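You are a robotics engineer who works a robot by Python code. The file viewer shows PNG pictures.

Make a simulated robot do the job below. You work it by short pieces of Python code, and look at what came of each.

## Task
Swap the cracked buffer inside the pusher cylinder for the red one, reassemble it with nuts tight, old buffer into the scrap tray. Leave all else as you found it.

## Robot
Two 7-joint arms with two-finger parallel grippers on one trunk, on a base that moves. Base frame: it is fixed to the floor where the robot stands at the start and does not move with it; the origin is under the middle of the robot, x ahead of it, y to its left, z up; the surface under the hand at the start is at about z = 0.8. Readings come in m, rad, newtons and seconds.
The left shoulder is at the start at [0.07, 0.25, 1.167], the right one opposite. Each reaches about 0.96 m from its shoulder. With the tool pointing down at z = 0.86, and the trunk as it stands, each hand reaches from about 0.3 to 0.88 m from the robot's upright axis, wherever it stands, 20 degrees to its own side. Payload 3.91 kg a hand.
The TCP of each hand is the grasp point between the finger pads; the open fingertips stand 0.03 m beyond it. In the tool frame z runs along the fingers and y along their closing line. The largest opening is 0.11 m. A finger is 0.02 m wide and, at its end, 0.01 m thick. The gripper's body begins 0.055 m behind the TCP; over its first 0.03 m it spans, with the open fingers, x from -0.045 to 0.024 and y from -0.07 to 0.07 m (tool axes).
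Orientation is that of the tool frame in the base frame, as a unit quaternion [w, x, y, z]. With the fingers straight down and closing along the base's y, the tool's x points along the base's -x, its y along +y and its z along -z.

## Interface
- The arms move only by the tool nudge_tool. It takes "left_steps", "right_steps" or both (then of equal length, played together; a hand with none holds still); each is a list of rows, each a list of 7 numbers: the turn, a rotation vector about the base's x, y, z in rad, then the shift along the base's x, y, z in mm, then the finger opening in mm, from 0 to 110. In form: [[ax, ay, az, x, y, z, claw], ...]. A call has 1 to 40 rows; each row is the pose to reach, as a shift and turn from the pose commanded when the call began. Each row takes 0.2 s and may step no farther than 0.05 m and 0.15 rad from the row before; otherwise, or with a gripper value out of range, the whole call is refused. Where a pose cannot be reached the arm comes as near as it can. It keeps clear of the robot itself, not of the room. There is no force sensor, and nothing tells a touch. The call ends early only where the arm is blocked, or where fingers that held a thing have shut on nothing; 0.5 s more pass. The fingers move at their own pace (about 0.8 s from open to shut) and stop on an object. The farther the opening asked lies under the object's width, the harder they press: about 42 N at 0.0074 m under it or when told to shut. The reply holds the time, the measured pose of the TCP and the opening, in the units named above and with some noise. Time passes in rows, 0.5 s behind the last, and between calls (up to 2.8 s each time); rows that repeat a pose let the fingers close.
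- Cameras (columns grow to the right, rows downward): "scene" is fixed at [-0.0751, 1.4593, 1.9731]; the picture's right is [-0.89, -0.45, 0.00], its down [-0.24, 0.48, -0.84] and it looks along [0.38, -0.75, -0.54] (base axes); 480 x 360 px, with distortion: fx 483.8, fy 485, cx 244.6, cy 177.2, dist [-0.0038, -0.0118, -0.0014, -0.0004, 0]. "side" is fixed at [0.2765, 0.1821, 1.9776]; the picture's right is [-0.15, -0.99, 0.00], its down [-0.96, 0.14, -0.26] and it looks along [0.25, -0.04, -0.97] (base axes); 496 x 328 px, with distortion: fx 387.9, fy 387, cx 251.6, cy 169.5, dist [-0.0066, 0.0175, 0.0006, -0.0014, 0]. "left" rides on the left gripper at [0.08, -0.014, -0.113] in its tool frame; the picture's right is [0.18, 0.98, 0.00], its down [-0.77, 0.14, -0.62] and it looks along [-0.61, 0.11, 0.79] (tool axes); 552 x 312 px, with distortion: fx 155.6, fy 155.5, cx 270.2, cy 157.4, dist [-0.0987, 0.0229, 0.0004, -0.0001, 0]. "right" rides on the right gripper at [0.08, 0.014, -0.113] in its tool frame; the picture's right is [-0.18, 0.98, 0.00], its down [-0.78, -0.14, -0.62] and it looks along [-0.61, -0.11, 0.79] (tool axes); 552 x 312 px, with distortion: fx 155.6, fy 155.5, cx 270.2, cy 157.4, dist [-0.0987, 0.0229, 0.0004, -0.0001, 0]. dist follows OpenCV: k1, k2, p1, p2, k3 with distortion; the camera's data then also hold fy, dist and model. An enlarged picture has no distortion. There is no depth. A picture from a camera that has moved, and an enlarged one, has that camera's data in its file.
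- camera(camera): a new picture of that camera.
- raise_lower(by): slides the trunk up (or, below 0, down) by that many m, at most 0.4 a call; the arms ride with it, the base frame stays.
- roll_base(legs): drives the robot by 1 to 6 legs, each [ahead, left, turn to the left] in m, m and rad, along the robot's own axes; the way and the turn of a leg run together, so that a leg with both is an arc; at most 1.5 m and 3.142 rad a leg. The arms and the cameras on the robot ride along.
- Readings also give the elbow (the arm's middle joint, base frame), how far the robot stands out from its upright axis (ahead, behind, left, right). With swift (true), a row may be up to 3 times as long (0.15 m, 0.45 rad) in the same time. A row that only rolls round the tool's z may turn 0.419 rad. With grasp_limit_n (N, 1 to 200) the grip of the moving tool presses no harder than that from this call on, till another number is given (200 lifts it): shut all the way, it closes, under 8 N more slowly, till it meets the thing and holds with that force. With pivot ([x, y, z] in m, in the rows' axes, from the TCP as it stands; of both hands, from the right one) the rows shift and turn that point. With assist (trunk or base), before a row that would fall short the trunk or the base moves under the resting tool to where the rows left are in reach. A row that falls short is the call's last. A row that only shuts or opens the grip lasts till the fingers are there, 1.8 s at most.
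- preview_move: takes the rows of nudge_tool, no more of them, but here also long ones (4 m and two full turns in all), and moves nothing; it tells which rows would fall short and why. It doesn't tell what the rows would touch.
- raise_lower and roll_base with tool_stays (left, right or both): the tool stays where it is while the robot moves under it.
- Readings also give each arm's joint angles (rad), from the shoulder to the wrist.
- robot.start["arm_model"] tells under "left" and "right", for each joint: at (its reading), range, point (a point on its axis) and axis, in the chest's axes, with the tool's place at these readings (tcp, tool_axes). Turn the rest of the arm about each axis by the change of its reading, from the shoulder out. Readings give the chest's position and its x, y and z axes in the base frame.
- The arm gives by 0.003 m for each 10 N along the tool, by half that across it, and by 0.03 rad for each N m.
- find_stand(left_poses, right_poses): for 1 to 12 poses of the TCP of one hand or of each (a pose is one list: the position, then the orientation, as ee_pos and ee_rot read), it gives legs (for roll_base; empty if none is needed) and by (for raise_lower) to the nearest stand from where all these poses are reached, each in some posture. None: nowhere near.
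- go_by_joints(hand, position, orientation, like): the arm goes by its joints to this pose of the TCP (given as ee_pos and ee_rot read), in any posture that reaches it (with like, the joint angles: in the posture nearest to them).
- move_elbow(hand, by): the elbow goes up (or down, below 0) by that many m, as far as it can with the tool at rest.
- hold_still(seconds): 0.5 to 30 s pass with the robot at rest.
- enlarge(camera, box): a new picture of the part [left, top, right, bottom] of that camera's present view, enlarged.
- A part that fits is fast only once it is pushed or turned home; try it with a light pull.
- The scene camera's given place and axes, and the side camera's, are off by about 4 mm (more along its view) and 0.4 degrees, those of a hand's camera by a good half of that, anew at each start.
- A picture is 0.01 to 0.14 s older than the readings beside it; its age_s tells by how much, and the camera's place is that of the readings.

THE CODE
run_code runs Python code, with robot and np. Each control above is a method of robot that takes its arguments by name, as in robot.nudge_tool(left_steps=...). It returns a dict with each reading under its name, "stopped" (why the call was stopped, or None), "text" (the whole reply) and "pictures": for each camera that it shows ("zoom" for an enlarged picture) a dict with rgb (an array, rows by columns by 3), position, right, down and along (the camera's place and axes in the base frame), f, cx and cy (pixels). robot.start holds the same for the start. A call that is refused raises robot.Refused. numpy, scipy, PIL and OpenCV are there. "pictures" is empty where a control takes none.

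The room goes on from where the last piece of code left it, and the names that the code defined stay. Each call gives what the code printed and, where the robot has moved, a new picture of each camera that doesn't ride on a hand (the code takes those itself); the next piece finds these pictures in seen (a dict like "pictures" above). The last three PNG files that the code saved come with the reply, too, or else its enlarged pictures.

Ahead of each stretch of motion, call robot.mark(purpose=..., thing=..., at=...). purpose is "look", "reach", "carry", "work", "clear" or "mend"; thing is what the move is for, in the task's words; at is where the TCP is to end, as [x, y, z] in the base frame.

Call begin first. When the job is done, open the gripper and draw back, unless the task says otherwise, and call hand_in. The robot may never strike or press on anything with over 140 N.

Request:
begin()

```text
The code runs in /workdir/runs/start0.
t: 0.0
left_ee_pos: [0.4713, 0.5289, 1.2208]
left_ee_rot: [-0.001, 0.0, 1.0, 0.0]
left_gripper_width: 0.11
left_joint angles: [-0.103, 2.046, 0.33, 1.689, 2.068, -1.705, 0.258]
left_elbow: [0.1115, 0.6034, 1.3522]
right_ee_pos: [0.4995, -0.0335, 1.2638]
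right_ee_rot: [-0.001, -0.001, 1.0, 0.0]
right_gripper_width: 0.1099
right_joint angles: [1.881, 0.333, -1.19, 1.637, -1.215, 2.011, -1.702]
right_elbow: [0.4353, -0.3644, 1.2907]
trunk travel left (down, up): [-0.602, 0.338]
robot x, y, heading: [0.0014, 0.0021, -0.001]
stands out: [0.544, 0.29, 0.684, 0.438]
chest position: [0.0044, 0.0025, 1.1663]
chest axes: [[1.0, 0.0, -0.0033], [0.0, 1.0, -0.0015], [0.0033, 0.0015, 1.0]]
at 0 s; pictures: scene, side
```

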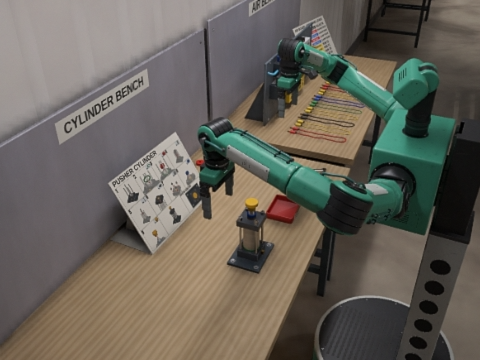

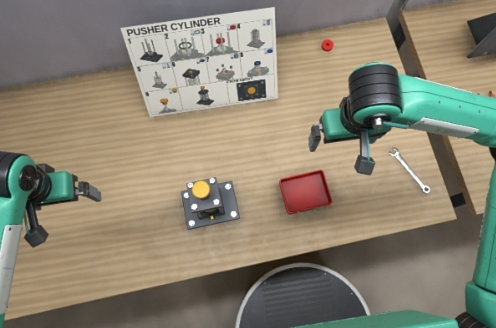

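```python
from PIL import Image
import cv2
def sv(r,name,key='zoom'):
    Image.fromarray(r['pictures'][key]['rgb']).save(name)
r=robot.enlarge(camera='side',box=[115,0,285,120]); sv(r,'card.png'); print(r['text']); print(r['pictures']['zoom']['rgb'].shape)
r=robot.enlarge(camera='side',box=[170,165,252,235]); sv(r,'cyl.png')
r=robot.enlarge(camera='scene',box=[210,190,290,280]); sv(r,'cyl2.png')
print(robot.start.keys()); print(robot.start['arm_model'])
```

```text
2.69 times; it has an f, cx and cy of its own
(324, 496, 3)
dict_keys(['stopped', 'text', 't', 'left_ee_pos', 'left_ee_rot', 'left_gripper_width', 'left_joint angles', 'left_elbow', 'right_ee_pos', 'right_ee_rot', 'right_gripper_width', 'right_joint angles', 'right_elbow', 'trunk travel left (down, up)', 'robot x, y, heading', 'stands out', 'chest position', 'chest axes', 'pictures', 'arm_model'])
{'left': {'at': [-0.10263, 2.045, 0.33057, 1.68948, 2.06769, -1.70431, 0.25831], 'range': [[-1.15192, 2.96706], [-0.40143, 2.56563], [-2.56563, 2.56563], [0.03491, 2.51327], [-2.86234, 2.86234], [-2.00713, 2.00713], [-3.00197, 3.00197]], 'point': [[0.0662, 0.1726, 0.0008], [0.0662, 0.2482, 0.0009], [0.0716, 0.3549, 0.0556], [0.1036, 0.6008, 0.1871], [0.2202, 0.5882, 0.213], [0.4612, 0.5246, 0.2477], [0.4615, 0.5248, 0.1927]], 'axis': [[0.0, -1.0, -0.0015], [0.9951, 0.0002, -0.0991], [-0.0452, -0.8889, -0.4558], [0.2395, 0.4333, -0.8688], [-0.9577, 0.2527, -0.138], [-0.2546, -0.967, -0.0038], [-0.0057, -0.0024, 1.0]], 'slides': [False, False, False, False, False, False, False], 'tcp': [0.4623, 0.5251, 0.0577], 'tool_axes': [[-1.0, -0.0008, -0.0057], [-0.0008, 1.0, 0.0024], [0.0057, 0.0024, -1.0]]}, 'right': {'at': [1.88077, 0.33266, -1.19066, 1.63642, -1.21545, 2.00992, -1.70117], 'range': [[-1.15192, 2.96706], [-0.40143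, 2.56563], [-2.56563, 2.56563], [0.03491, 2.51327], [-2.86234, 2.86234], [-2.00713, 2.00713], [-3.00197, 3.00197]], 'point': [[0.0662, -0.1762, 0.0003], [0.0662, -0.2518, 0.0002], [0.1741, -0.291, 0.035], [0.4293, -0.365, 0.1254], [0.4611, -0.2643, 0.1824], [0.49, -0.0387, 0.29], [0.4903, -0.0386, 0.235]], 'axis': [[0.0, -1.0, -0.0015], [0.3081, 0.0015, -0.9513], [0.8992, -0.327, 0.2907], [-0.4014, -0.352, 0.8456], [0.1148, 0.8966, 0.4277], [-0.9916, 0.1295, -0.0053], [0.0056, 0.0021, -1.0]], 'slides': [False, False, False, False, False, False, False], 'tcp': [0.491, -0.0383, 0.1], 'tool_axes': [[-1.0, -0.0005, -0.0056], [-0.0006, 1.0, 0.0021], [0.0056, 0.0021, -1.0]]}}
at 0 s; pictures: card.png, cyl.png, cyl2.png
```

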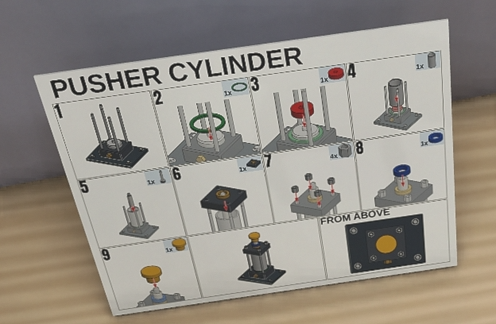

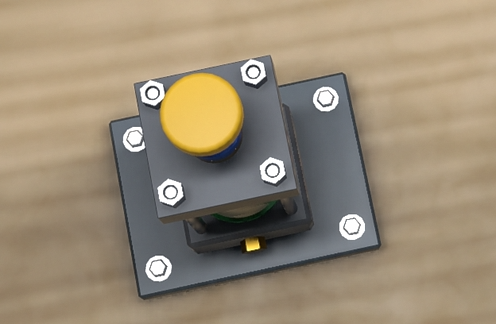

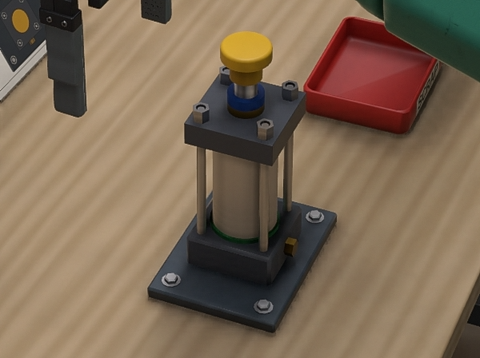

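```python
def zoom(cam,box,name=None,scale=2):
    r=robot.enlarge(camera=cam,box=box); p=r['pictures']['zoom']
    if name:
        im=Image.fromarray(p['rgb']); im=im.resize((im.width*scale,im.height*scale),Image.LANCZOS); im.save(name)
    return p
zoom('side',[122,22,204,76],'a.png');zoom('side',[196,15,278,69],'b.png');zoom('side',[132,62,214,116],'c.png')
```

```text
at 0 s; pictures: a.png, b.png, c.png
```

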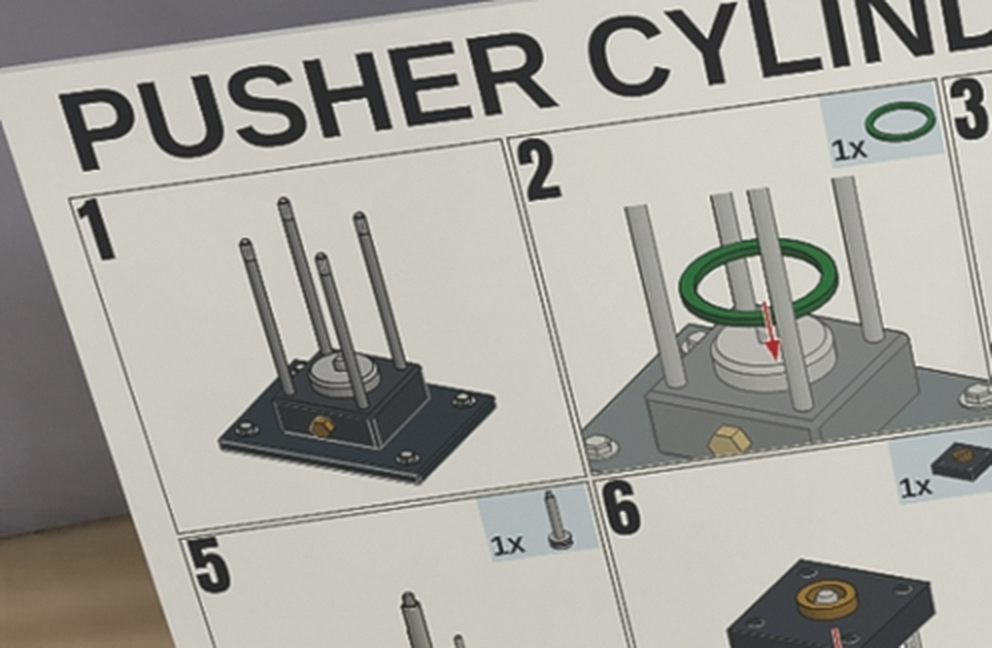

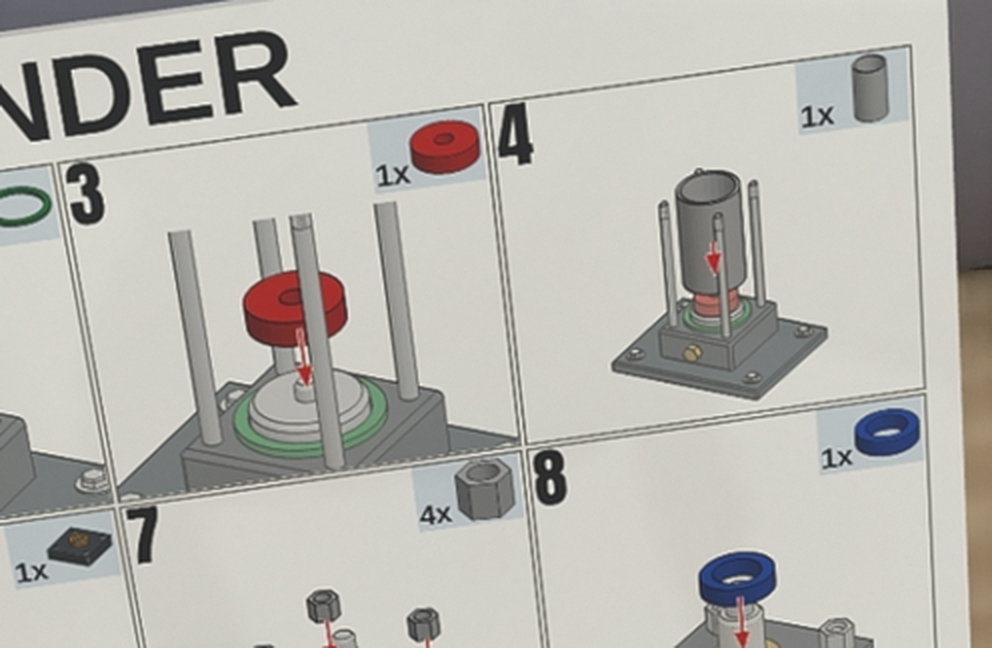

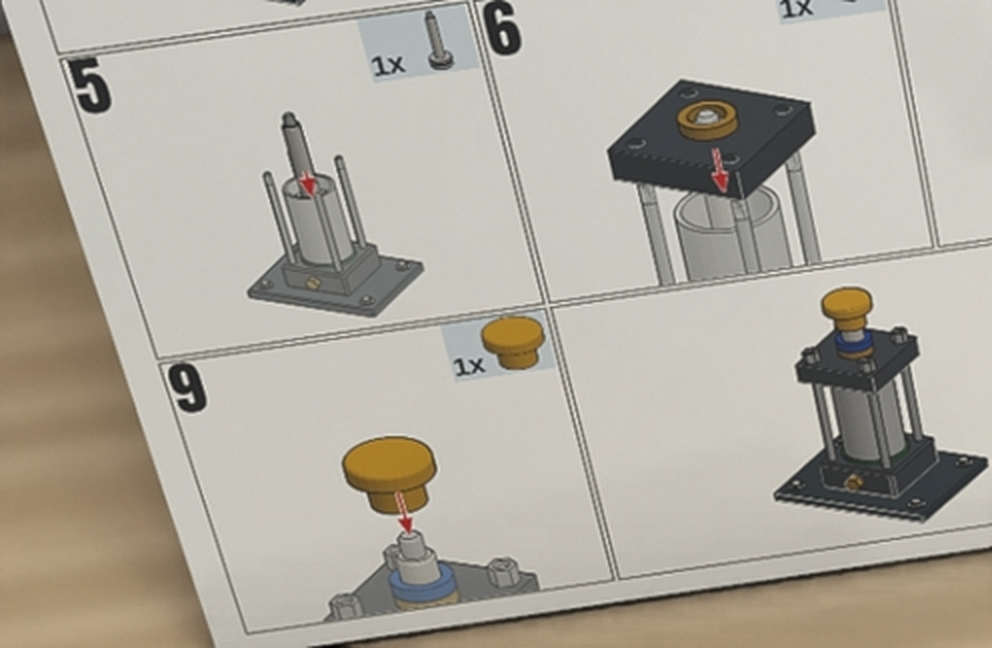

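```python
zoom('side',[200,50,282,104],'a.png');zoom('side',[370,140,452,200],'b.png');zoom('side',[300,25,360,65],'c.png')
```

```text
at 0 s; pictures: a.png, b.png, c.png
```

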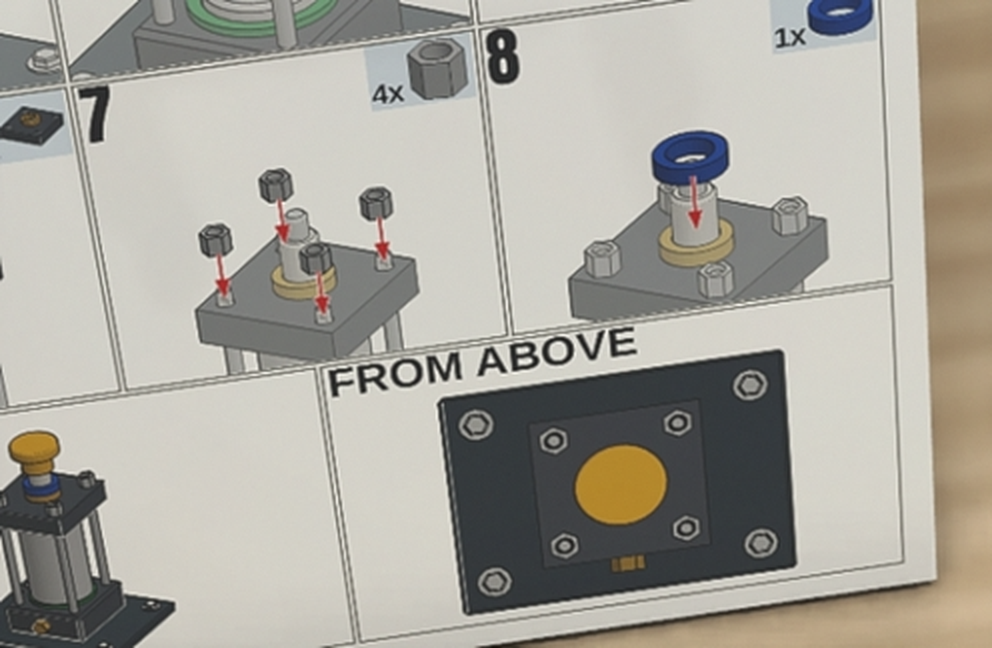

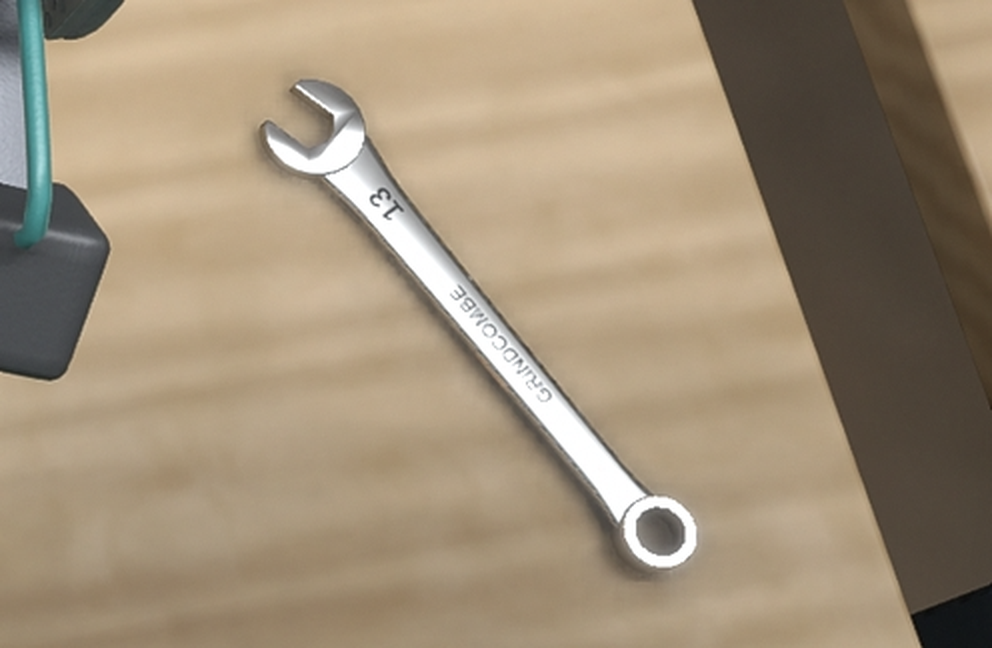

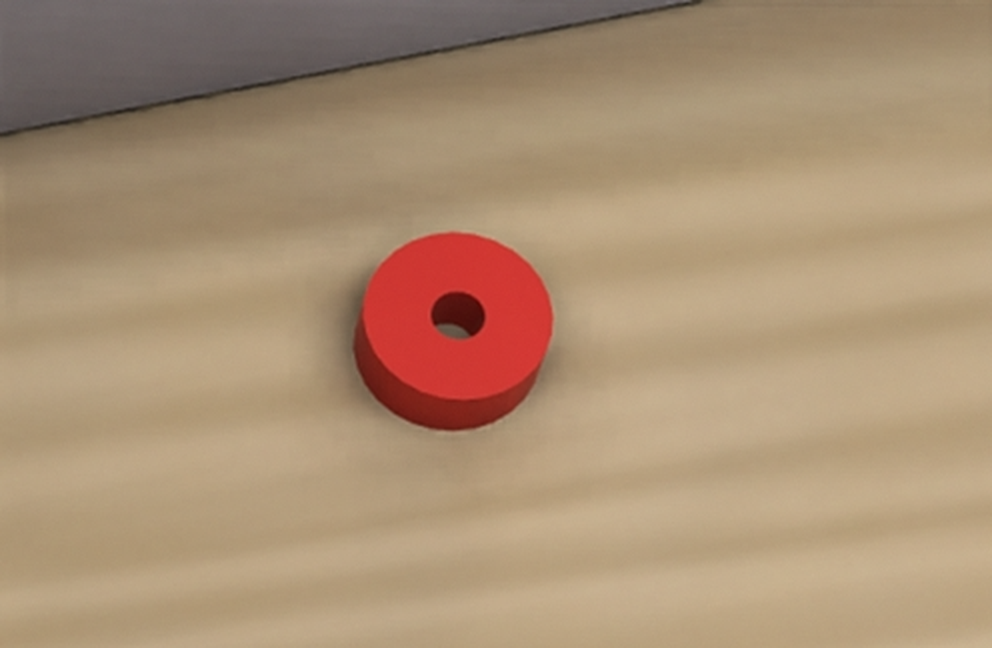

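```python
for c in ['left','right']:
    r=robot.camera(camera=c); p=r['pictures'][c]
    print({k:v for k,v in p.items() if k!='rgb'})
    im=Image.fromarray(p['rgb']); im.resize((im.width*2,im.height*2),Image.LANCZOS).save(c+'.png')
for c in ['scene','side']:
    p=robot.start['pictures'][c]; print({k:v for k,v in p.items() if k!='rgb'})
p=zoom('scene',[222,192,282,237],'a.png'); print({k:v for k,v in p.items() if k!='rgb'})
```

```text
{'position': array([0.3901, 0.5138, 1.3335]), 'right': array([-0.179 ,  0.9839, -0.    ]), 'down': array([0.7757, 0.1412, 0.615 ]), 'along': array([ 0.6051,  0.11  , -0.7885]), 'f': 155.6, 'cx': 270.2, 'cy': 157.4, 'fy': 155.5, 'dist': array([-0.0987,  0.0229,  0.0004, -0.0001,  0.    ]), 'model': 'radial', 'age_s': 0.042}
{'position': array([ 0.4193, -0.0193,  1.3762]), 'right': array([ 0.1767,  0.9843, -0.0011]), 'down': array([ 0.7766, -0.1387,  0.6145]), 'along': array([ 0.6047, -0.1093, -0.7889]), 'f': 155.6, 'cx': 270.2, 'cy': 157.4, 'fy': 155.5, 'dist': array([-0.0987,  0.0229,  0.0004, -0.0001,  0.    ]), 'model': 'radial', 'age_s': 0.049}
{'position': array([-0.0751,  1.4593,  1.9731]), 'right': array([-0.8931, -0.4499,  0.    ]), 'down': array([-0.2418,  0.4799, -0.8433]), 'along': array([ 0.3794, -0.7532, -0.5374]), 'f': 483.8, 'cx': 244.6, 'cy': 177.2, 'fy': 485.0, 'dist': array([-0.0038, -0.0118, -0.0014, -0.0004,  0.    ]), 'model': 'radial', 'age_s': 0.103}
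{'position': array([0.2765, 0.1821, 1.9776]), 'right': array([-0.1471, -0.9891,  0.    ]), 'down': array([-0.9562,  0.1422, -0.2557]), 'along': array([ 0.2529, -0.0376, -0.9667]), 'f': 387.9, 'cx': 251.6, 'cy': 169.5, 'fy': 387.0, 'dist': array([-0.0066,  0.0175,  0.0006, -0.0014,  0.    ]), 'model': 'radial', 'age_s': 0.08}
{'position': array([-0.0751,  1.4593,  1.9731]), 'right': array([-0.8931, -0.4499,  0.    ]), 'down': array([-0.2418,  0.4799, -0.8433]), 'along': array([ 0.3794, -0.7532, -0.5374]), 'f': 3861.5, 'cx': 180.9, 'cy': -118.0, 'age_s': 0.103}
at 0 s; pictures: left.png, right.png, a.png
```

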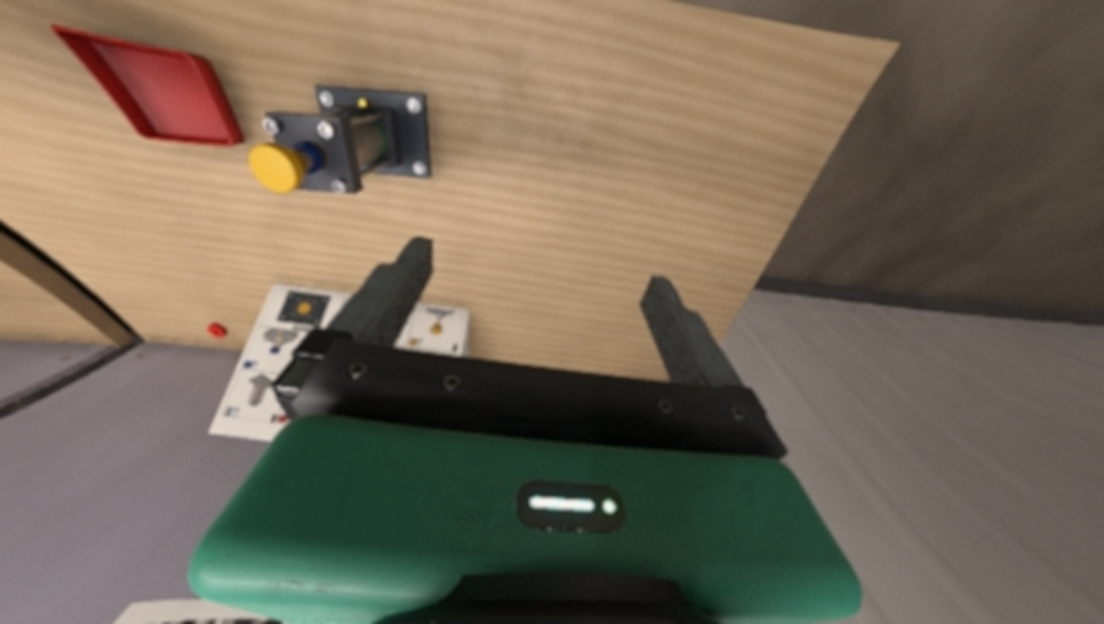

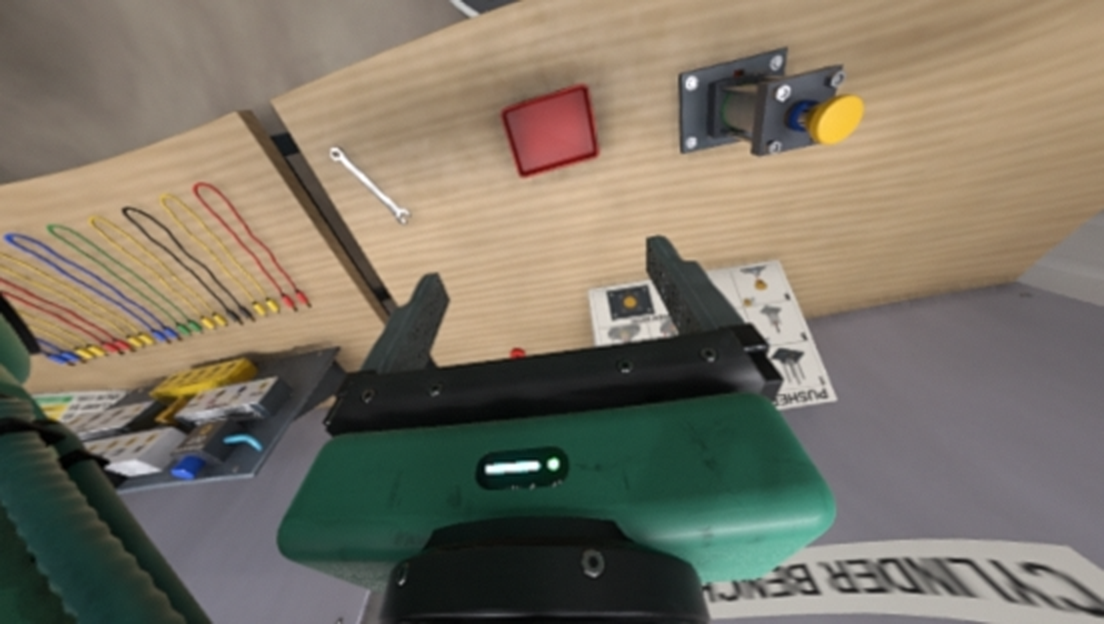

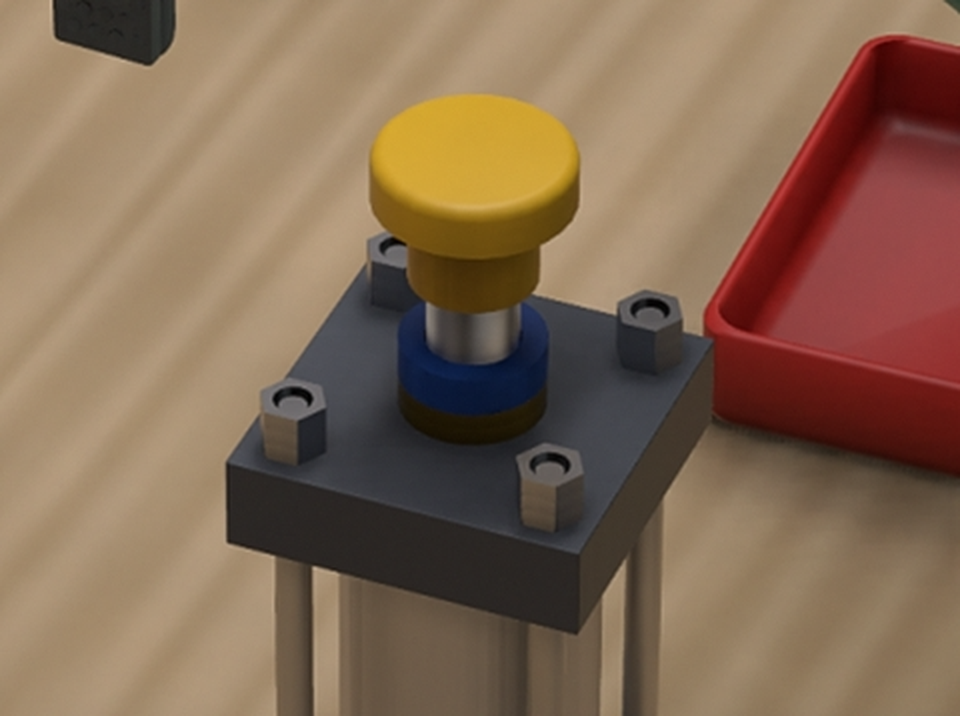

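```python
from scipy.spatial.transform import Rotation as Rot
from scipy.optimize import least_squares
np.set_printoptions(precision=4,suppress=True,linewidth=150)
P={}
def Z(key,cam,box,scale=2,save=True):
    r=robot.enlarge(camera=cam,box=[int(b) for b in box]); p=dict(r['pictures']['zoom']); p['cam']=cam; p['scale']=scale
    p['st']={k:v for k,v in r.items() if k not in('pictures','text')}
    P[key]=p
    if save:
        im=Image.fromarray(p['rgb']); im=im.resize((im.width*scale,im.height*scale),Image.LANCZOS); im.save(key+'.png')
    return p
p=Z('s0','side',[170,172,252,234]);print(p['f'],p['rgb'].shape,p['st'])
p=Z('l0','left',[120,38,222,100]);print(p['f'],p['rgb'].shape)
p=Z('r0','right',[334,20,438,82]);print(p['f'],p['rgb'].shape)
```

```text
2023.5 (324, 496, 3) {'stopped': None, '5.22 times; it has an f, cx and cy of its own': ''}
654.0 (315, 552, 3)
649.5 (315, 552, 3)
at 0 s; pictures: s0.png, l0.png, r0.png
```

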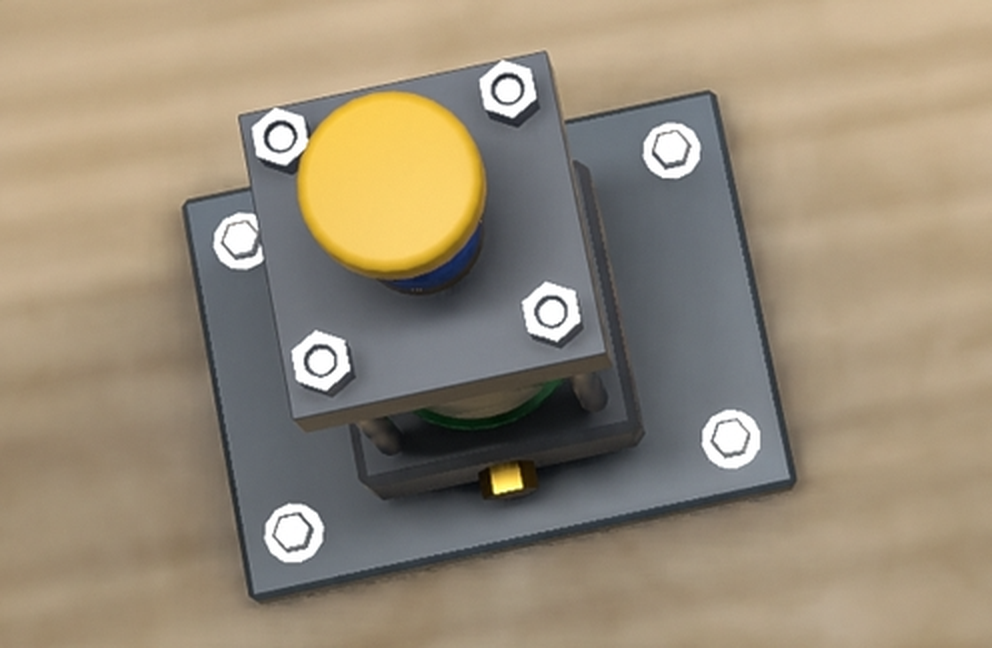

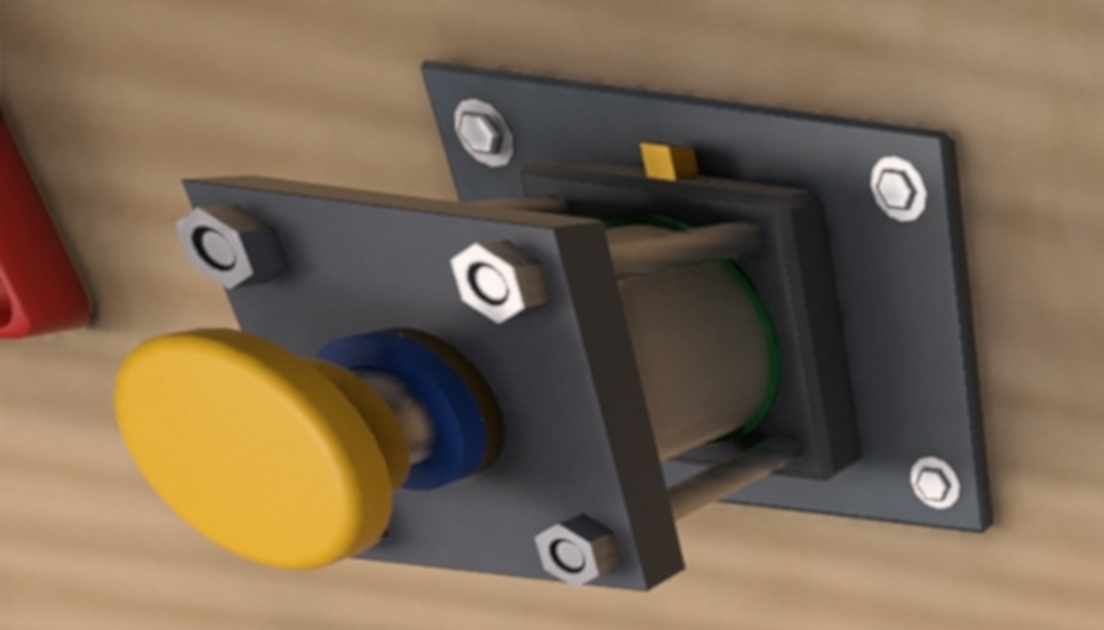

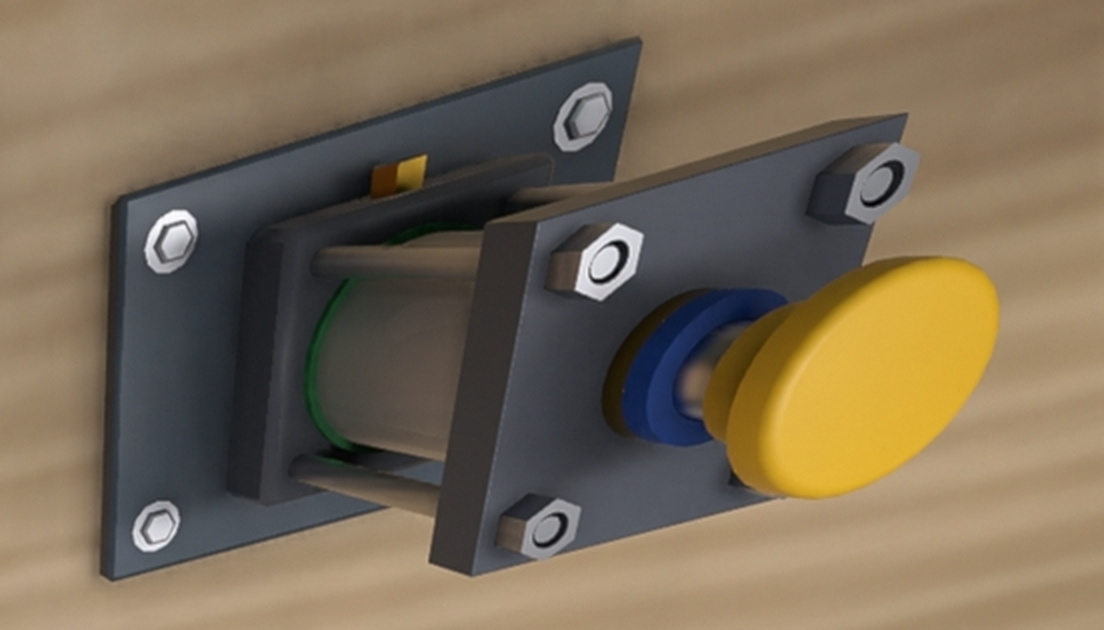

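```python
p=Z('c0','scene',[212,192,292,252]);print(p['f'],p['rgb'].shape)
p=Z('c1','scene',[212,222,292,282]);print(p['f'],p['rgb'].shape)
p=Z('c2','scene',[255,180,315,225])
```

```text
2893.5 (358, 480, 3)
2893.5 (358, 480, 3)
at 0 s; pictures: c0.png, c1.png, c2.png
```

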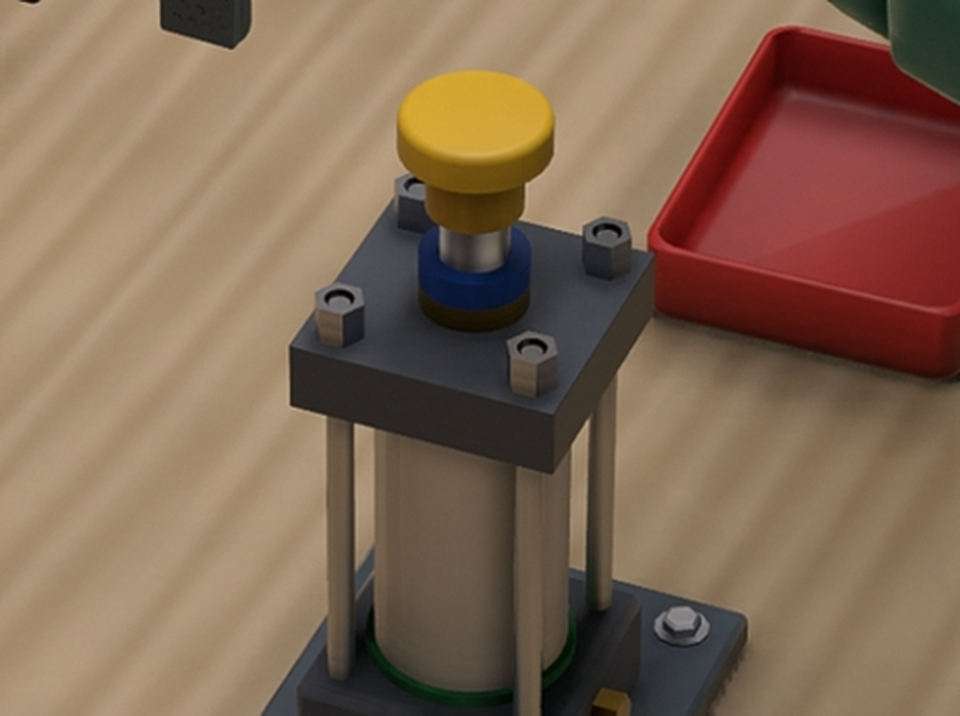

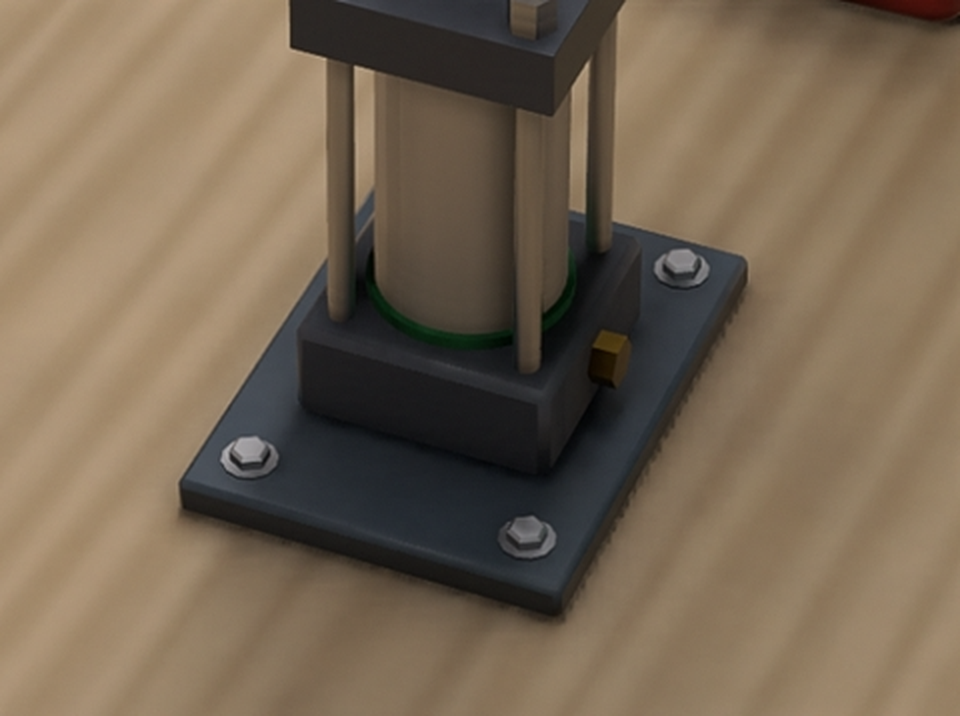

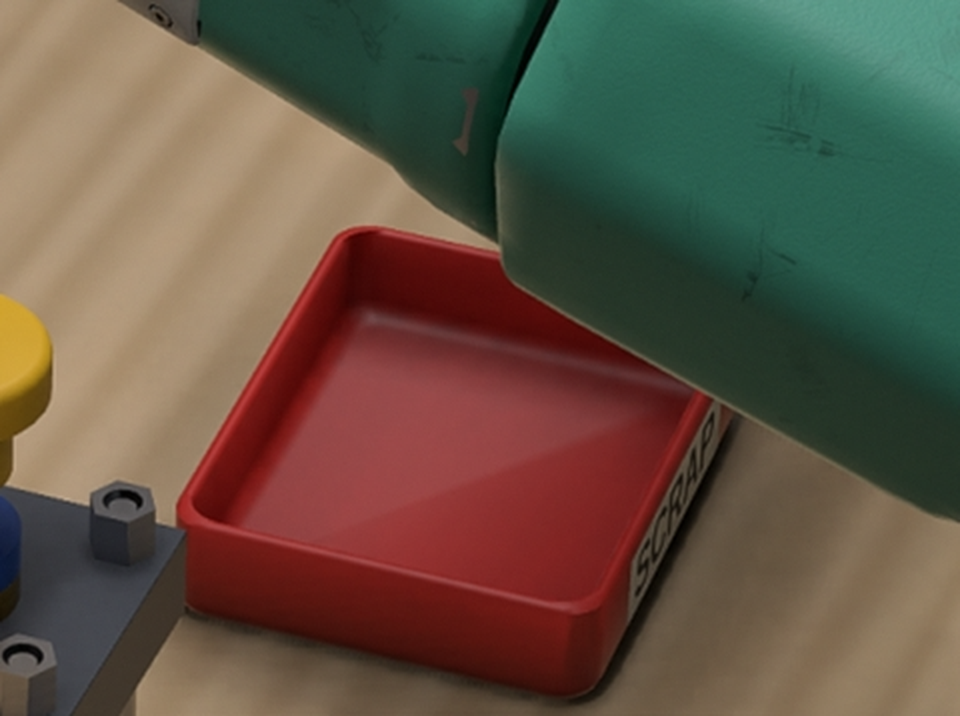

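```python
CAL={c:np.zeros(6) for c in ['scene','side','left','right']}  # camera-frame rot(3), shift(3)
def campose(p,cal=None):
    cal=(CAL if cal is None else cal)[p['cam']]
    R=np.array([p['right'],p['down'],p['along']]).T
    U,_,Vt=np.linalg.svd(R);R=U@Vt
    return np.array(p['position'])+R@cal[3:], R@Rot.from_rotvec(cal[:3]).as_matrix()
def proj(key,X,cal=None):
    p=P[key];c,R=campose(p,cal);q=(np.asarray(X)-c)@R;s=p['scale']
    u=q[...,0]/q[...,2]*p['f']+p['cx'];v=q[...,1]/q[...,2]*p['f']+p['cy']
    return np.stack([(u+.5)*s-.5,(v+.5)*s-.5],-1)
def ray(key,uv,cal=None):
    p=P[key];c,R=campose(p,cal);s=p['scale']
    u=(uv[0]+.5)/s-.5;v=(uv[1]+.5)/s-.5
    d=R@np.array([(u-p['cx'])/p['f'],(v-p['cy'])/p['f'],1]);return c,d/np.linalg.norm(d)
def onz(key,uv,z):
    c,d=ray(key,uv);return c+d*(z-c[2])/d[2]
def tri(obs):
    A=np.zeros((3,3));b=np.zeros(3);rs=[ray(k,uv) for k,uv in obs]
    for c,d in rs:
        M=np.eye(3)-np.outer(d,d);A+=M;b+=M@c
    X=np.linalg.solve(A,b)
    return X,np.array([np.linalg.norm(np.cross(X-c,d))*1000 for c,d in rs])
OBS={'nFL':[('s0',(279,138)),('c0',(339,297)),('l0',(566,553))],
'nFR':[('s0',(507,90)),('c0',(418,187)),('r0',(550,529))],
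'nNL':[('s0',(320,361)),('c0',(532,347)),('l0',(488,283)),('r0',(882,183))],
'nNR':[('s0',(551,312)),('c0',(607,231)),('l0',(214,247)),('r0',(608,261))],
'cFL':[('s0',(239,115)),('c0',(290,346)),('l0',(647,590))],
'cFR':[('s0',(545,51)),('r0',(472,575))],
'cNL':[('s0',(293,418)),('c0',(554,417)),('l0',(555,227)),('r0',(908,113))],
'cNR':[('s0',(606,352)),('c0',(655,254)),('l0',(182,180)),('r0',(536,222))],
'bFL':[('s0',(238,238)),('c1',(249,449)),('l0',(931,483))],
'bFR':[('s0',(670,148)),('r0',(159,526))],
'bNL':[('s0',(292,531)),('c1',(527,529)),('l0',(893,189)),('r0',(588,116))],
'bNR':[('s0',(729,437)),('c1',(682,261)),('l0',(476,132)),('r0',(175,241))]}
for k,o in OBS.items(): print(k,*tri(o))
def bundle(OBS,verbose=True):
    names=list(OBS);cams=list(CAL)
    x0=np.r_[np.concatenate([CAL[c] for c in cams]),np.concatenate([tri(OBS[n])[0] for n in names])]
    def res(x):
        cal={c:x[6*i:6*i+6] for i,c in enumerate(cams)};X=x[24:].reshape(-1,3);r=[]
        for c in cams:
            k=1 if c in('scene','side') else .55
            r+=list(cal[c][:3]/(0.004*k))+list(cal[c][3:]/(np.array([.0025,.0025,.005])*k))
        for n,Xi in zip(names,X):
            for k,uv in OBS[n]: r+=list((proj(k,Xi,cal)-uv)/1.2)
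        return np.array(r)
    s=least_squares(res,x0,x_scale=1e-3)
    for i,c in enumerate(cams): CAL[c]=s.x[6*i:6*i+6]
    X=dict(zip(names,s.x[24:].reshape(-1,3)))
    if verbose:
        print('rms',np.sqrt(np.mean(s.fun[24:]**2)));[print(c,CAL[c]) for c in cams];[print(n,X[n]) for n in names]
    return X
X=bundle(OBS)
```

```text
nFL [0.5181 0.309  0.9898] [1.6127 2.7329 1.2728]
nFR [0.523  0.2484 0.9849] [2.7131 3.9811 3.5772]
nNL [0.4613 0.3022 0.9848] [2.9111 4.0069 0.7631 3.5937]
nNR [0.4651 0.2443 0.9852] [2.8145 4.0776 0.9936 3.3211]
cFL [0.5285 0.3199 0.9767] [1.4109 2.2243 0.983 ]
cFR [0.535  0.2413 0.9635] [0.6621 0.6621]
cNL [0.4499 0.3124 0.9719] [2.4432 3.5118 0.9469 3.231 ]
cNR [0.4553 0.2327 0.9729] [2.7865 3.7408 0.9375 3.1598]
bFL [0.5303 0.3449 0.8244] [1.4112 2.3139 0.9849]
bFR [0.5398 0.2174 0.8084] [0.8539 0.8539]
bNL [0.4442 0.3362 0.8191] [2.6507 3.769  1.0442 3.8686]
bNR [0.4527 0.2094 0.8203] [2.4393 3.541  1.106  3.0993]
rms 0.40372121566577507
scene [-0.0032  0.0015  0.0007  0.0002  0.0006  0.0011]
side [-0.0003  0.0002 -0.0019  0.0011 -0.0008  0.0008]
left [ 0.0019  0.0006 -0.0003  0.0003 -0.0009  0.0021]
right [-0.0023  0.0001  0.0019  0.0002  0.0009 -0.003 ]
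nFL [0.5183 0.3075 0.9831]
nFR [0.5225 0.2496 0.9819]
nNL [0.4607 0.3033 0.9824]
nNR [0.4646 0.2453 0.9824]
cFL [0.5289 0.3187 0.9699]
cFR [0.5338 0.2394 0.9707]
cNL [0.4492 0.3135 0.9696]
cNR [0.4548 0.2336 0.97  ]
bFL [0.5306 0.3437 0.8165]
bFR [0.5386 0.2156 0.8175]
bNL [0.4436 0.3373 0.816 ]
bNR [0.4522 0.21   0.8161]
at 0 s; pictures: none, as the robot has not moved
```

```python
C=np.mean([X[k][:2] for k in X if k[0] in 'nc'],0);print(C)
def yawof(X,pre):
    a=(X[pre+'FL']+X[pre+'FR']-X[pre+'NL']-X[pre+'NR'])/2;b=(X[pre+'FL']+X[pre+'NL']-X[pre+'FR']-X[pre+'NR'])/2
    return np.degrees(np.arctan2(a[1],a[0])),np.degrees(np.arctan2(-b[0],b[1])),np.linalg.norm(a),np.linalg.norm(b)
for pre in 'ncb':print(pre,yawof(X,pre))
def axpt(key,uv,c=None):
    # closest approach of ray to vertical axis: returns (z, signed radius)
    c=C if c is None else c
    o,d=ray(key,uv);t=np.dot(c[:2]-o[:2],d[:2])/np.dot(d[:2],d[:2]);q=o+t*d
    return round(q[2],4),round(np.linalg.norm(q[:2]-c[:2])*1000,2)
def frontz(key,uv,rad,c=None):
    c=C if c is None else c
    o,d=ray(key,uv);n=np.linalg.norm(d[:2]);t=np.dot(c[:2]-o[:2],d[:2])/n**2;h=np.linalg.norm((o+t*d)[:2]-c[:2])
    t-=np.sign(rad)*np.sqrt(max(rad**2-h**2,0))/n;return round((o+t*d)[2],4)
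print('knob',axpt('c0',(397,122)),axpt('c0',(555,122)),'bottom',frontz('c0',(476,193),.023),'top back',frontz('c0',(476,70),-.0215))
print('neck',axpt('c0',(426,200)),axpt('c0',(525,200)),frontz('c0',(476,233),.0145))
print('rod',axpt('c0',(439,240)),axpt('c0',(511,240)),frontz('c0',(475,272),.0105))
print('blue',axpt('c0',(418,260)),axpt('c0',(531,260)),frontz('c0',(475,285),.0165),frontz('c0',(475,309),.0165),frontz('c0',(475,332),.0165))
print('cap bottom',axpt('c0',(553,474),X['cNL']),axpt('c0',(291,405),X['cFL']))
print('nut',frontz('c0',(533,366),.0075,X['nNL']),frontz('c0',(536,396),.0075,X['nNL']))
print('tube',axpt('c1',(375,200)),axpt('c1',(569,200)),frontz('c1',(472,334),.030),'green',axpt('c1',(365,278)),axpt('c1',(578,282)),frontz('c1',(472,349),.033))
print('tie',axpt('c1',(516,250),X['nNL']),axpt('c1',(541,250),X['nNL']),frontz('c1',(528,374),.004,X['nNL']))
print('plate corner',tri([('s0',(254,599)),('c1',(560,598)),('l0',(946,134))]),axpt('c1',(560,615),tri([('s0',(254,599)),('c1',(560,598)),('l0',(946,134))])[0]))
Z('s1','side',[370,140,452,200]);Z('r1','right',[150,66,240,117]);Z('s2','side',[290,20,372,74])
```

```text
[0.4916 0.2764]
n (np.float64(4.22595399661979), np.float64(3.985040990093807), np.float64(0.05795029775928905), np.float64(0.05816326783100695))
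c (np.float64(3.9242668349883463), np.float64(3.7924683697658215), np.float64(0.07951821696892013), np.float64(0.07975438417184383))
b (np.float64(3.983264215337308), np.float64(3.7251258987971325), np.float64(0.08687707988519679), np.float64(0.12798498334145125))
knob (np.float64(1.0321), np.float64(21.96)) (np.float64(1.0326), np.float64(22.01)) bottom 1.0245 top back 1.0346
neck (np.float64(1.0051), np.float64(13.79)) (np.float64(1.0055), np.float64(14.01)) 1.0044
rod (np.float64(0.9911), np.float64(10.07)) (np.float64(0.9914), np.float64(10.24)) 0.9878
blue (np.float64(0.984), np.float64(15.98)) (np.float64(0.9845), np.float64(15.97)) 0.9878 0.9794 0.9712
cap bottom (np.float64(0.9491), np.float64(0.27)) (np.float64(0.9488), np.float64(0.35))
nut 0.9818 0.9712
tube (np.float64(0.875), np.float64(28.28)) (np.float64(0.8759), np.float64(28.54)) 0.8496 green (np.float64(0.8452), np.float64(31.28)) (np.float64(0.8447), np.float64(31.73)) 0.8465
tie (np.float64(0.8881), np.float64(3.33)) (np.float64(0.8883), np.float64(3.82)) 0.8448
plate corner (array([0.4267, 0.3516, 0.8082]), array([0.4503, 0.5658, 0.8879])) (np.float64(0.8022), np.float64(0.49))
at 0 s; pictures: s1.png, r1.png, s2.png
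```

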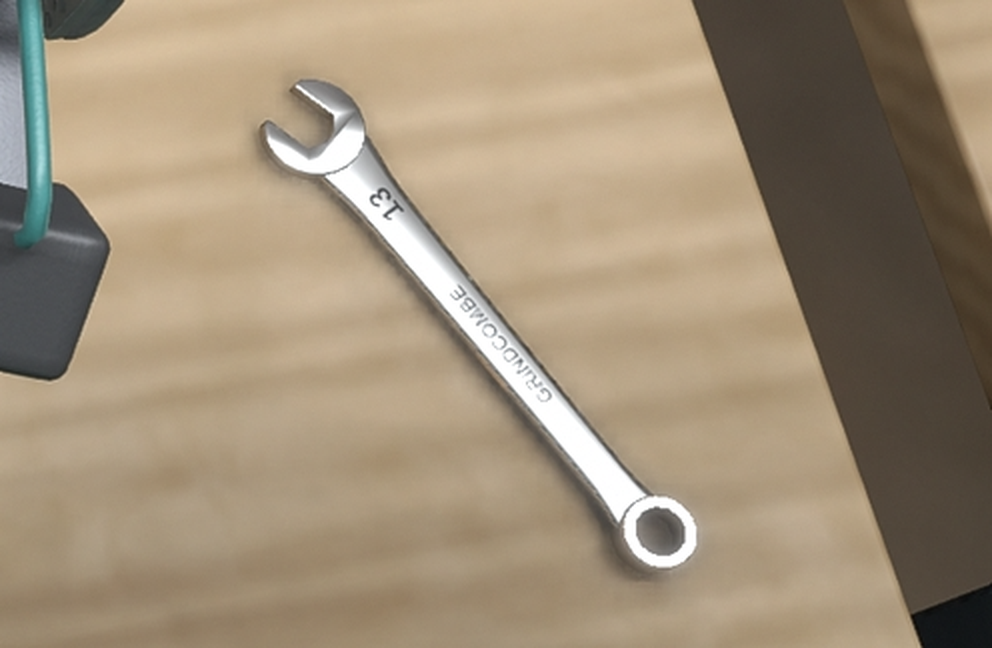

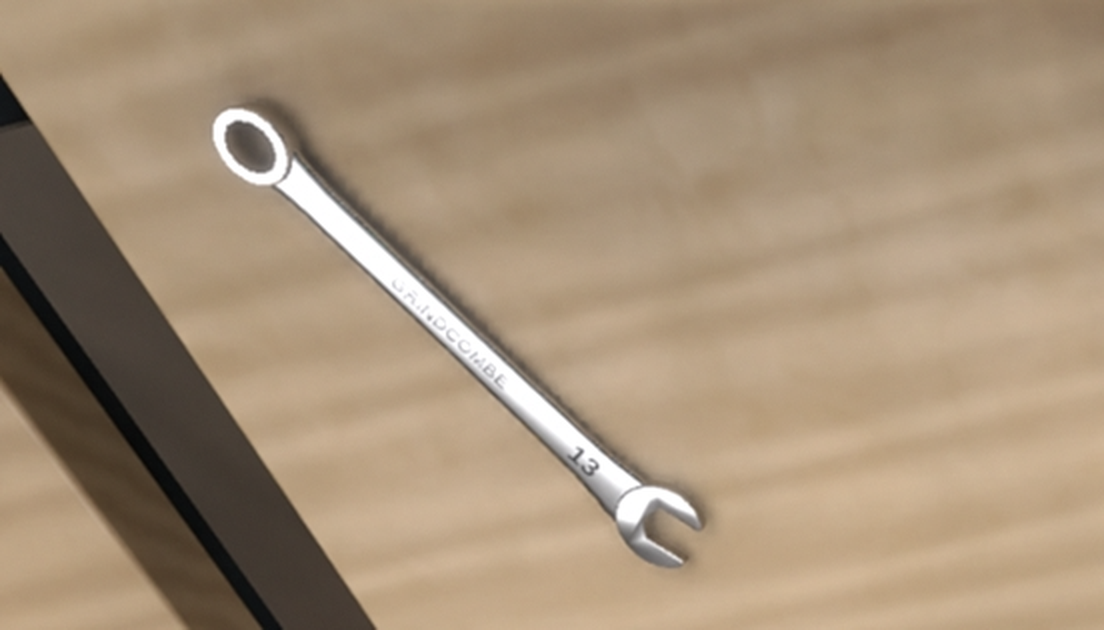

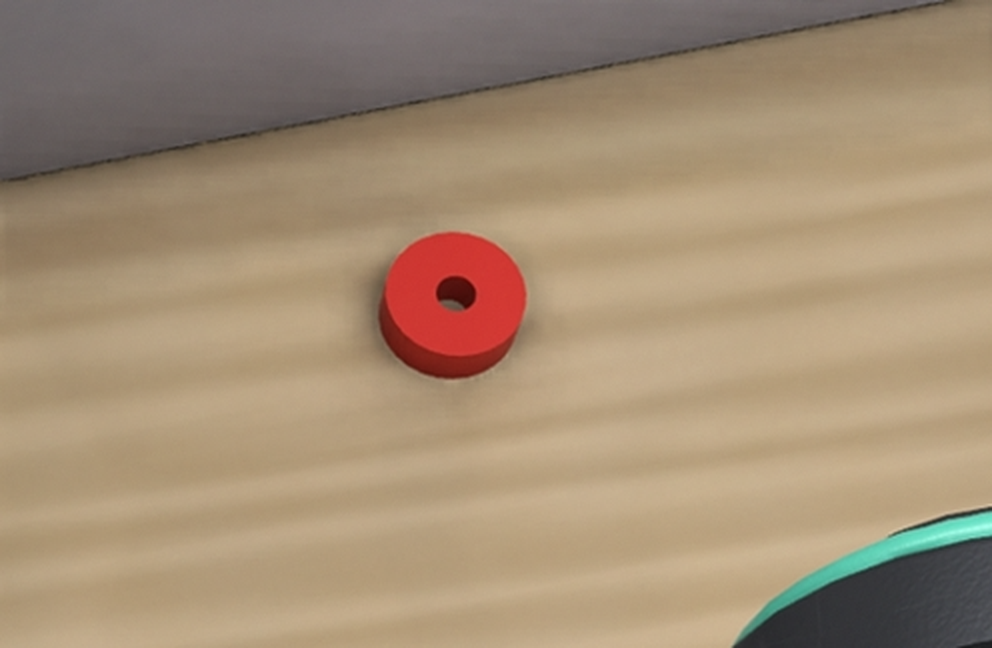

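```python
TZ=0.801
print('ring',tri([('s1',(659,531)),('r1',(250,146))]),'jaw',tri([('s1',(308,132)),('r1',(668,532))]))
print('red',onz('s2',(456,292),TZ+.012),np.linalg.norm(onz('s2',(385,292),TZ+.012)-onz('s2',(527,292),TZ+.012)),np.linalg.norm(onz('s2',(436,292),TZ+.012)-onz('s2',(476,292),TZ+.012)))
RB=onz('s2',(456,292),TZ+.012);print(frontz('s2',(455,356),.02,RB),frontz('s2',(453,378),.02,RB))
P['S']=dict(robot.start['pictures']['side'],cam='side',scale=1)
for n,uv,z in [('tray',(305,192),TZ+.02),('tray',(279,180),TZ+.035),('tray',(323,170),TZ+.035),('tray',(332,203),TZ+.035),('tray',(287,214),TZ+.035),('card',(150,117),TZ),('card',(277,98),TZ),('edge',(10,318),TZ),('edge',(455,220),TZ),('back',(387,17),TZ),('back',(0,88),TZ)]: print(n,onz('S',uv,z))
Z('lf','left',[180,95,380,208]);Z('rf','right',[170,95,370,208])
```

```text
ring (array([ 0.4463, -0.4008,  0.7819]), array([0.1491, 0.1491])) jaw (array([ 0.586 , -0.3317,  0.7722]), array([3.0809, 3.0809]))
red [ 0.9807 -0.1848  0.813 ] 0.04043049947715305 0.011388873090841353
0.8121 0.8008
tray [ 0.4859 -0.0145  0.821 ]
tray [0.5309 0.0592 0.836 ]
tray [ 0.5423 -0.0784  0.836 ]
tray [ 0.4387 -0.0854  0.836 ]
tray [0.4257 0.0526 0.836 ]
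card [0.8072 0.4361 0.801 ]
card [0.8136 0.0166 0.801 ]
edge [0.2518 0.879  0.801 ]
edge [ 0.3383 -0.4524  0.801 ]
back [ 1.062  -0.4142  0.801 ]
back [0.9825 0.9204 0.801 ]
at 0 s; pictures: lf.png, rf.png
```

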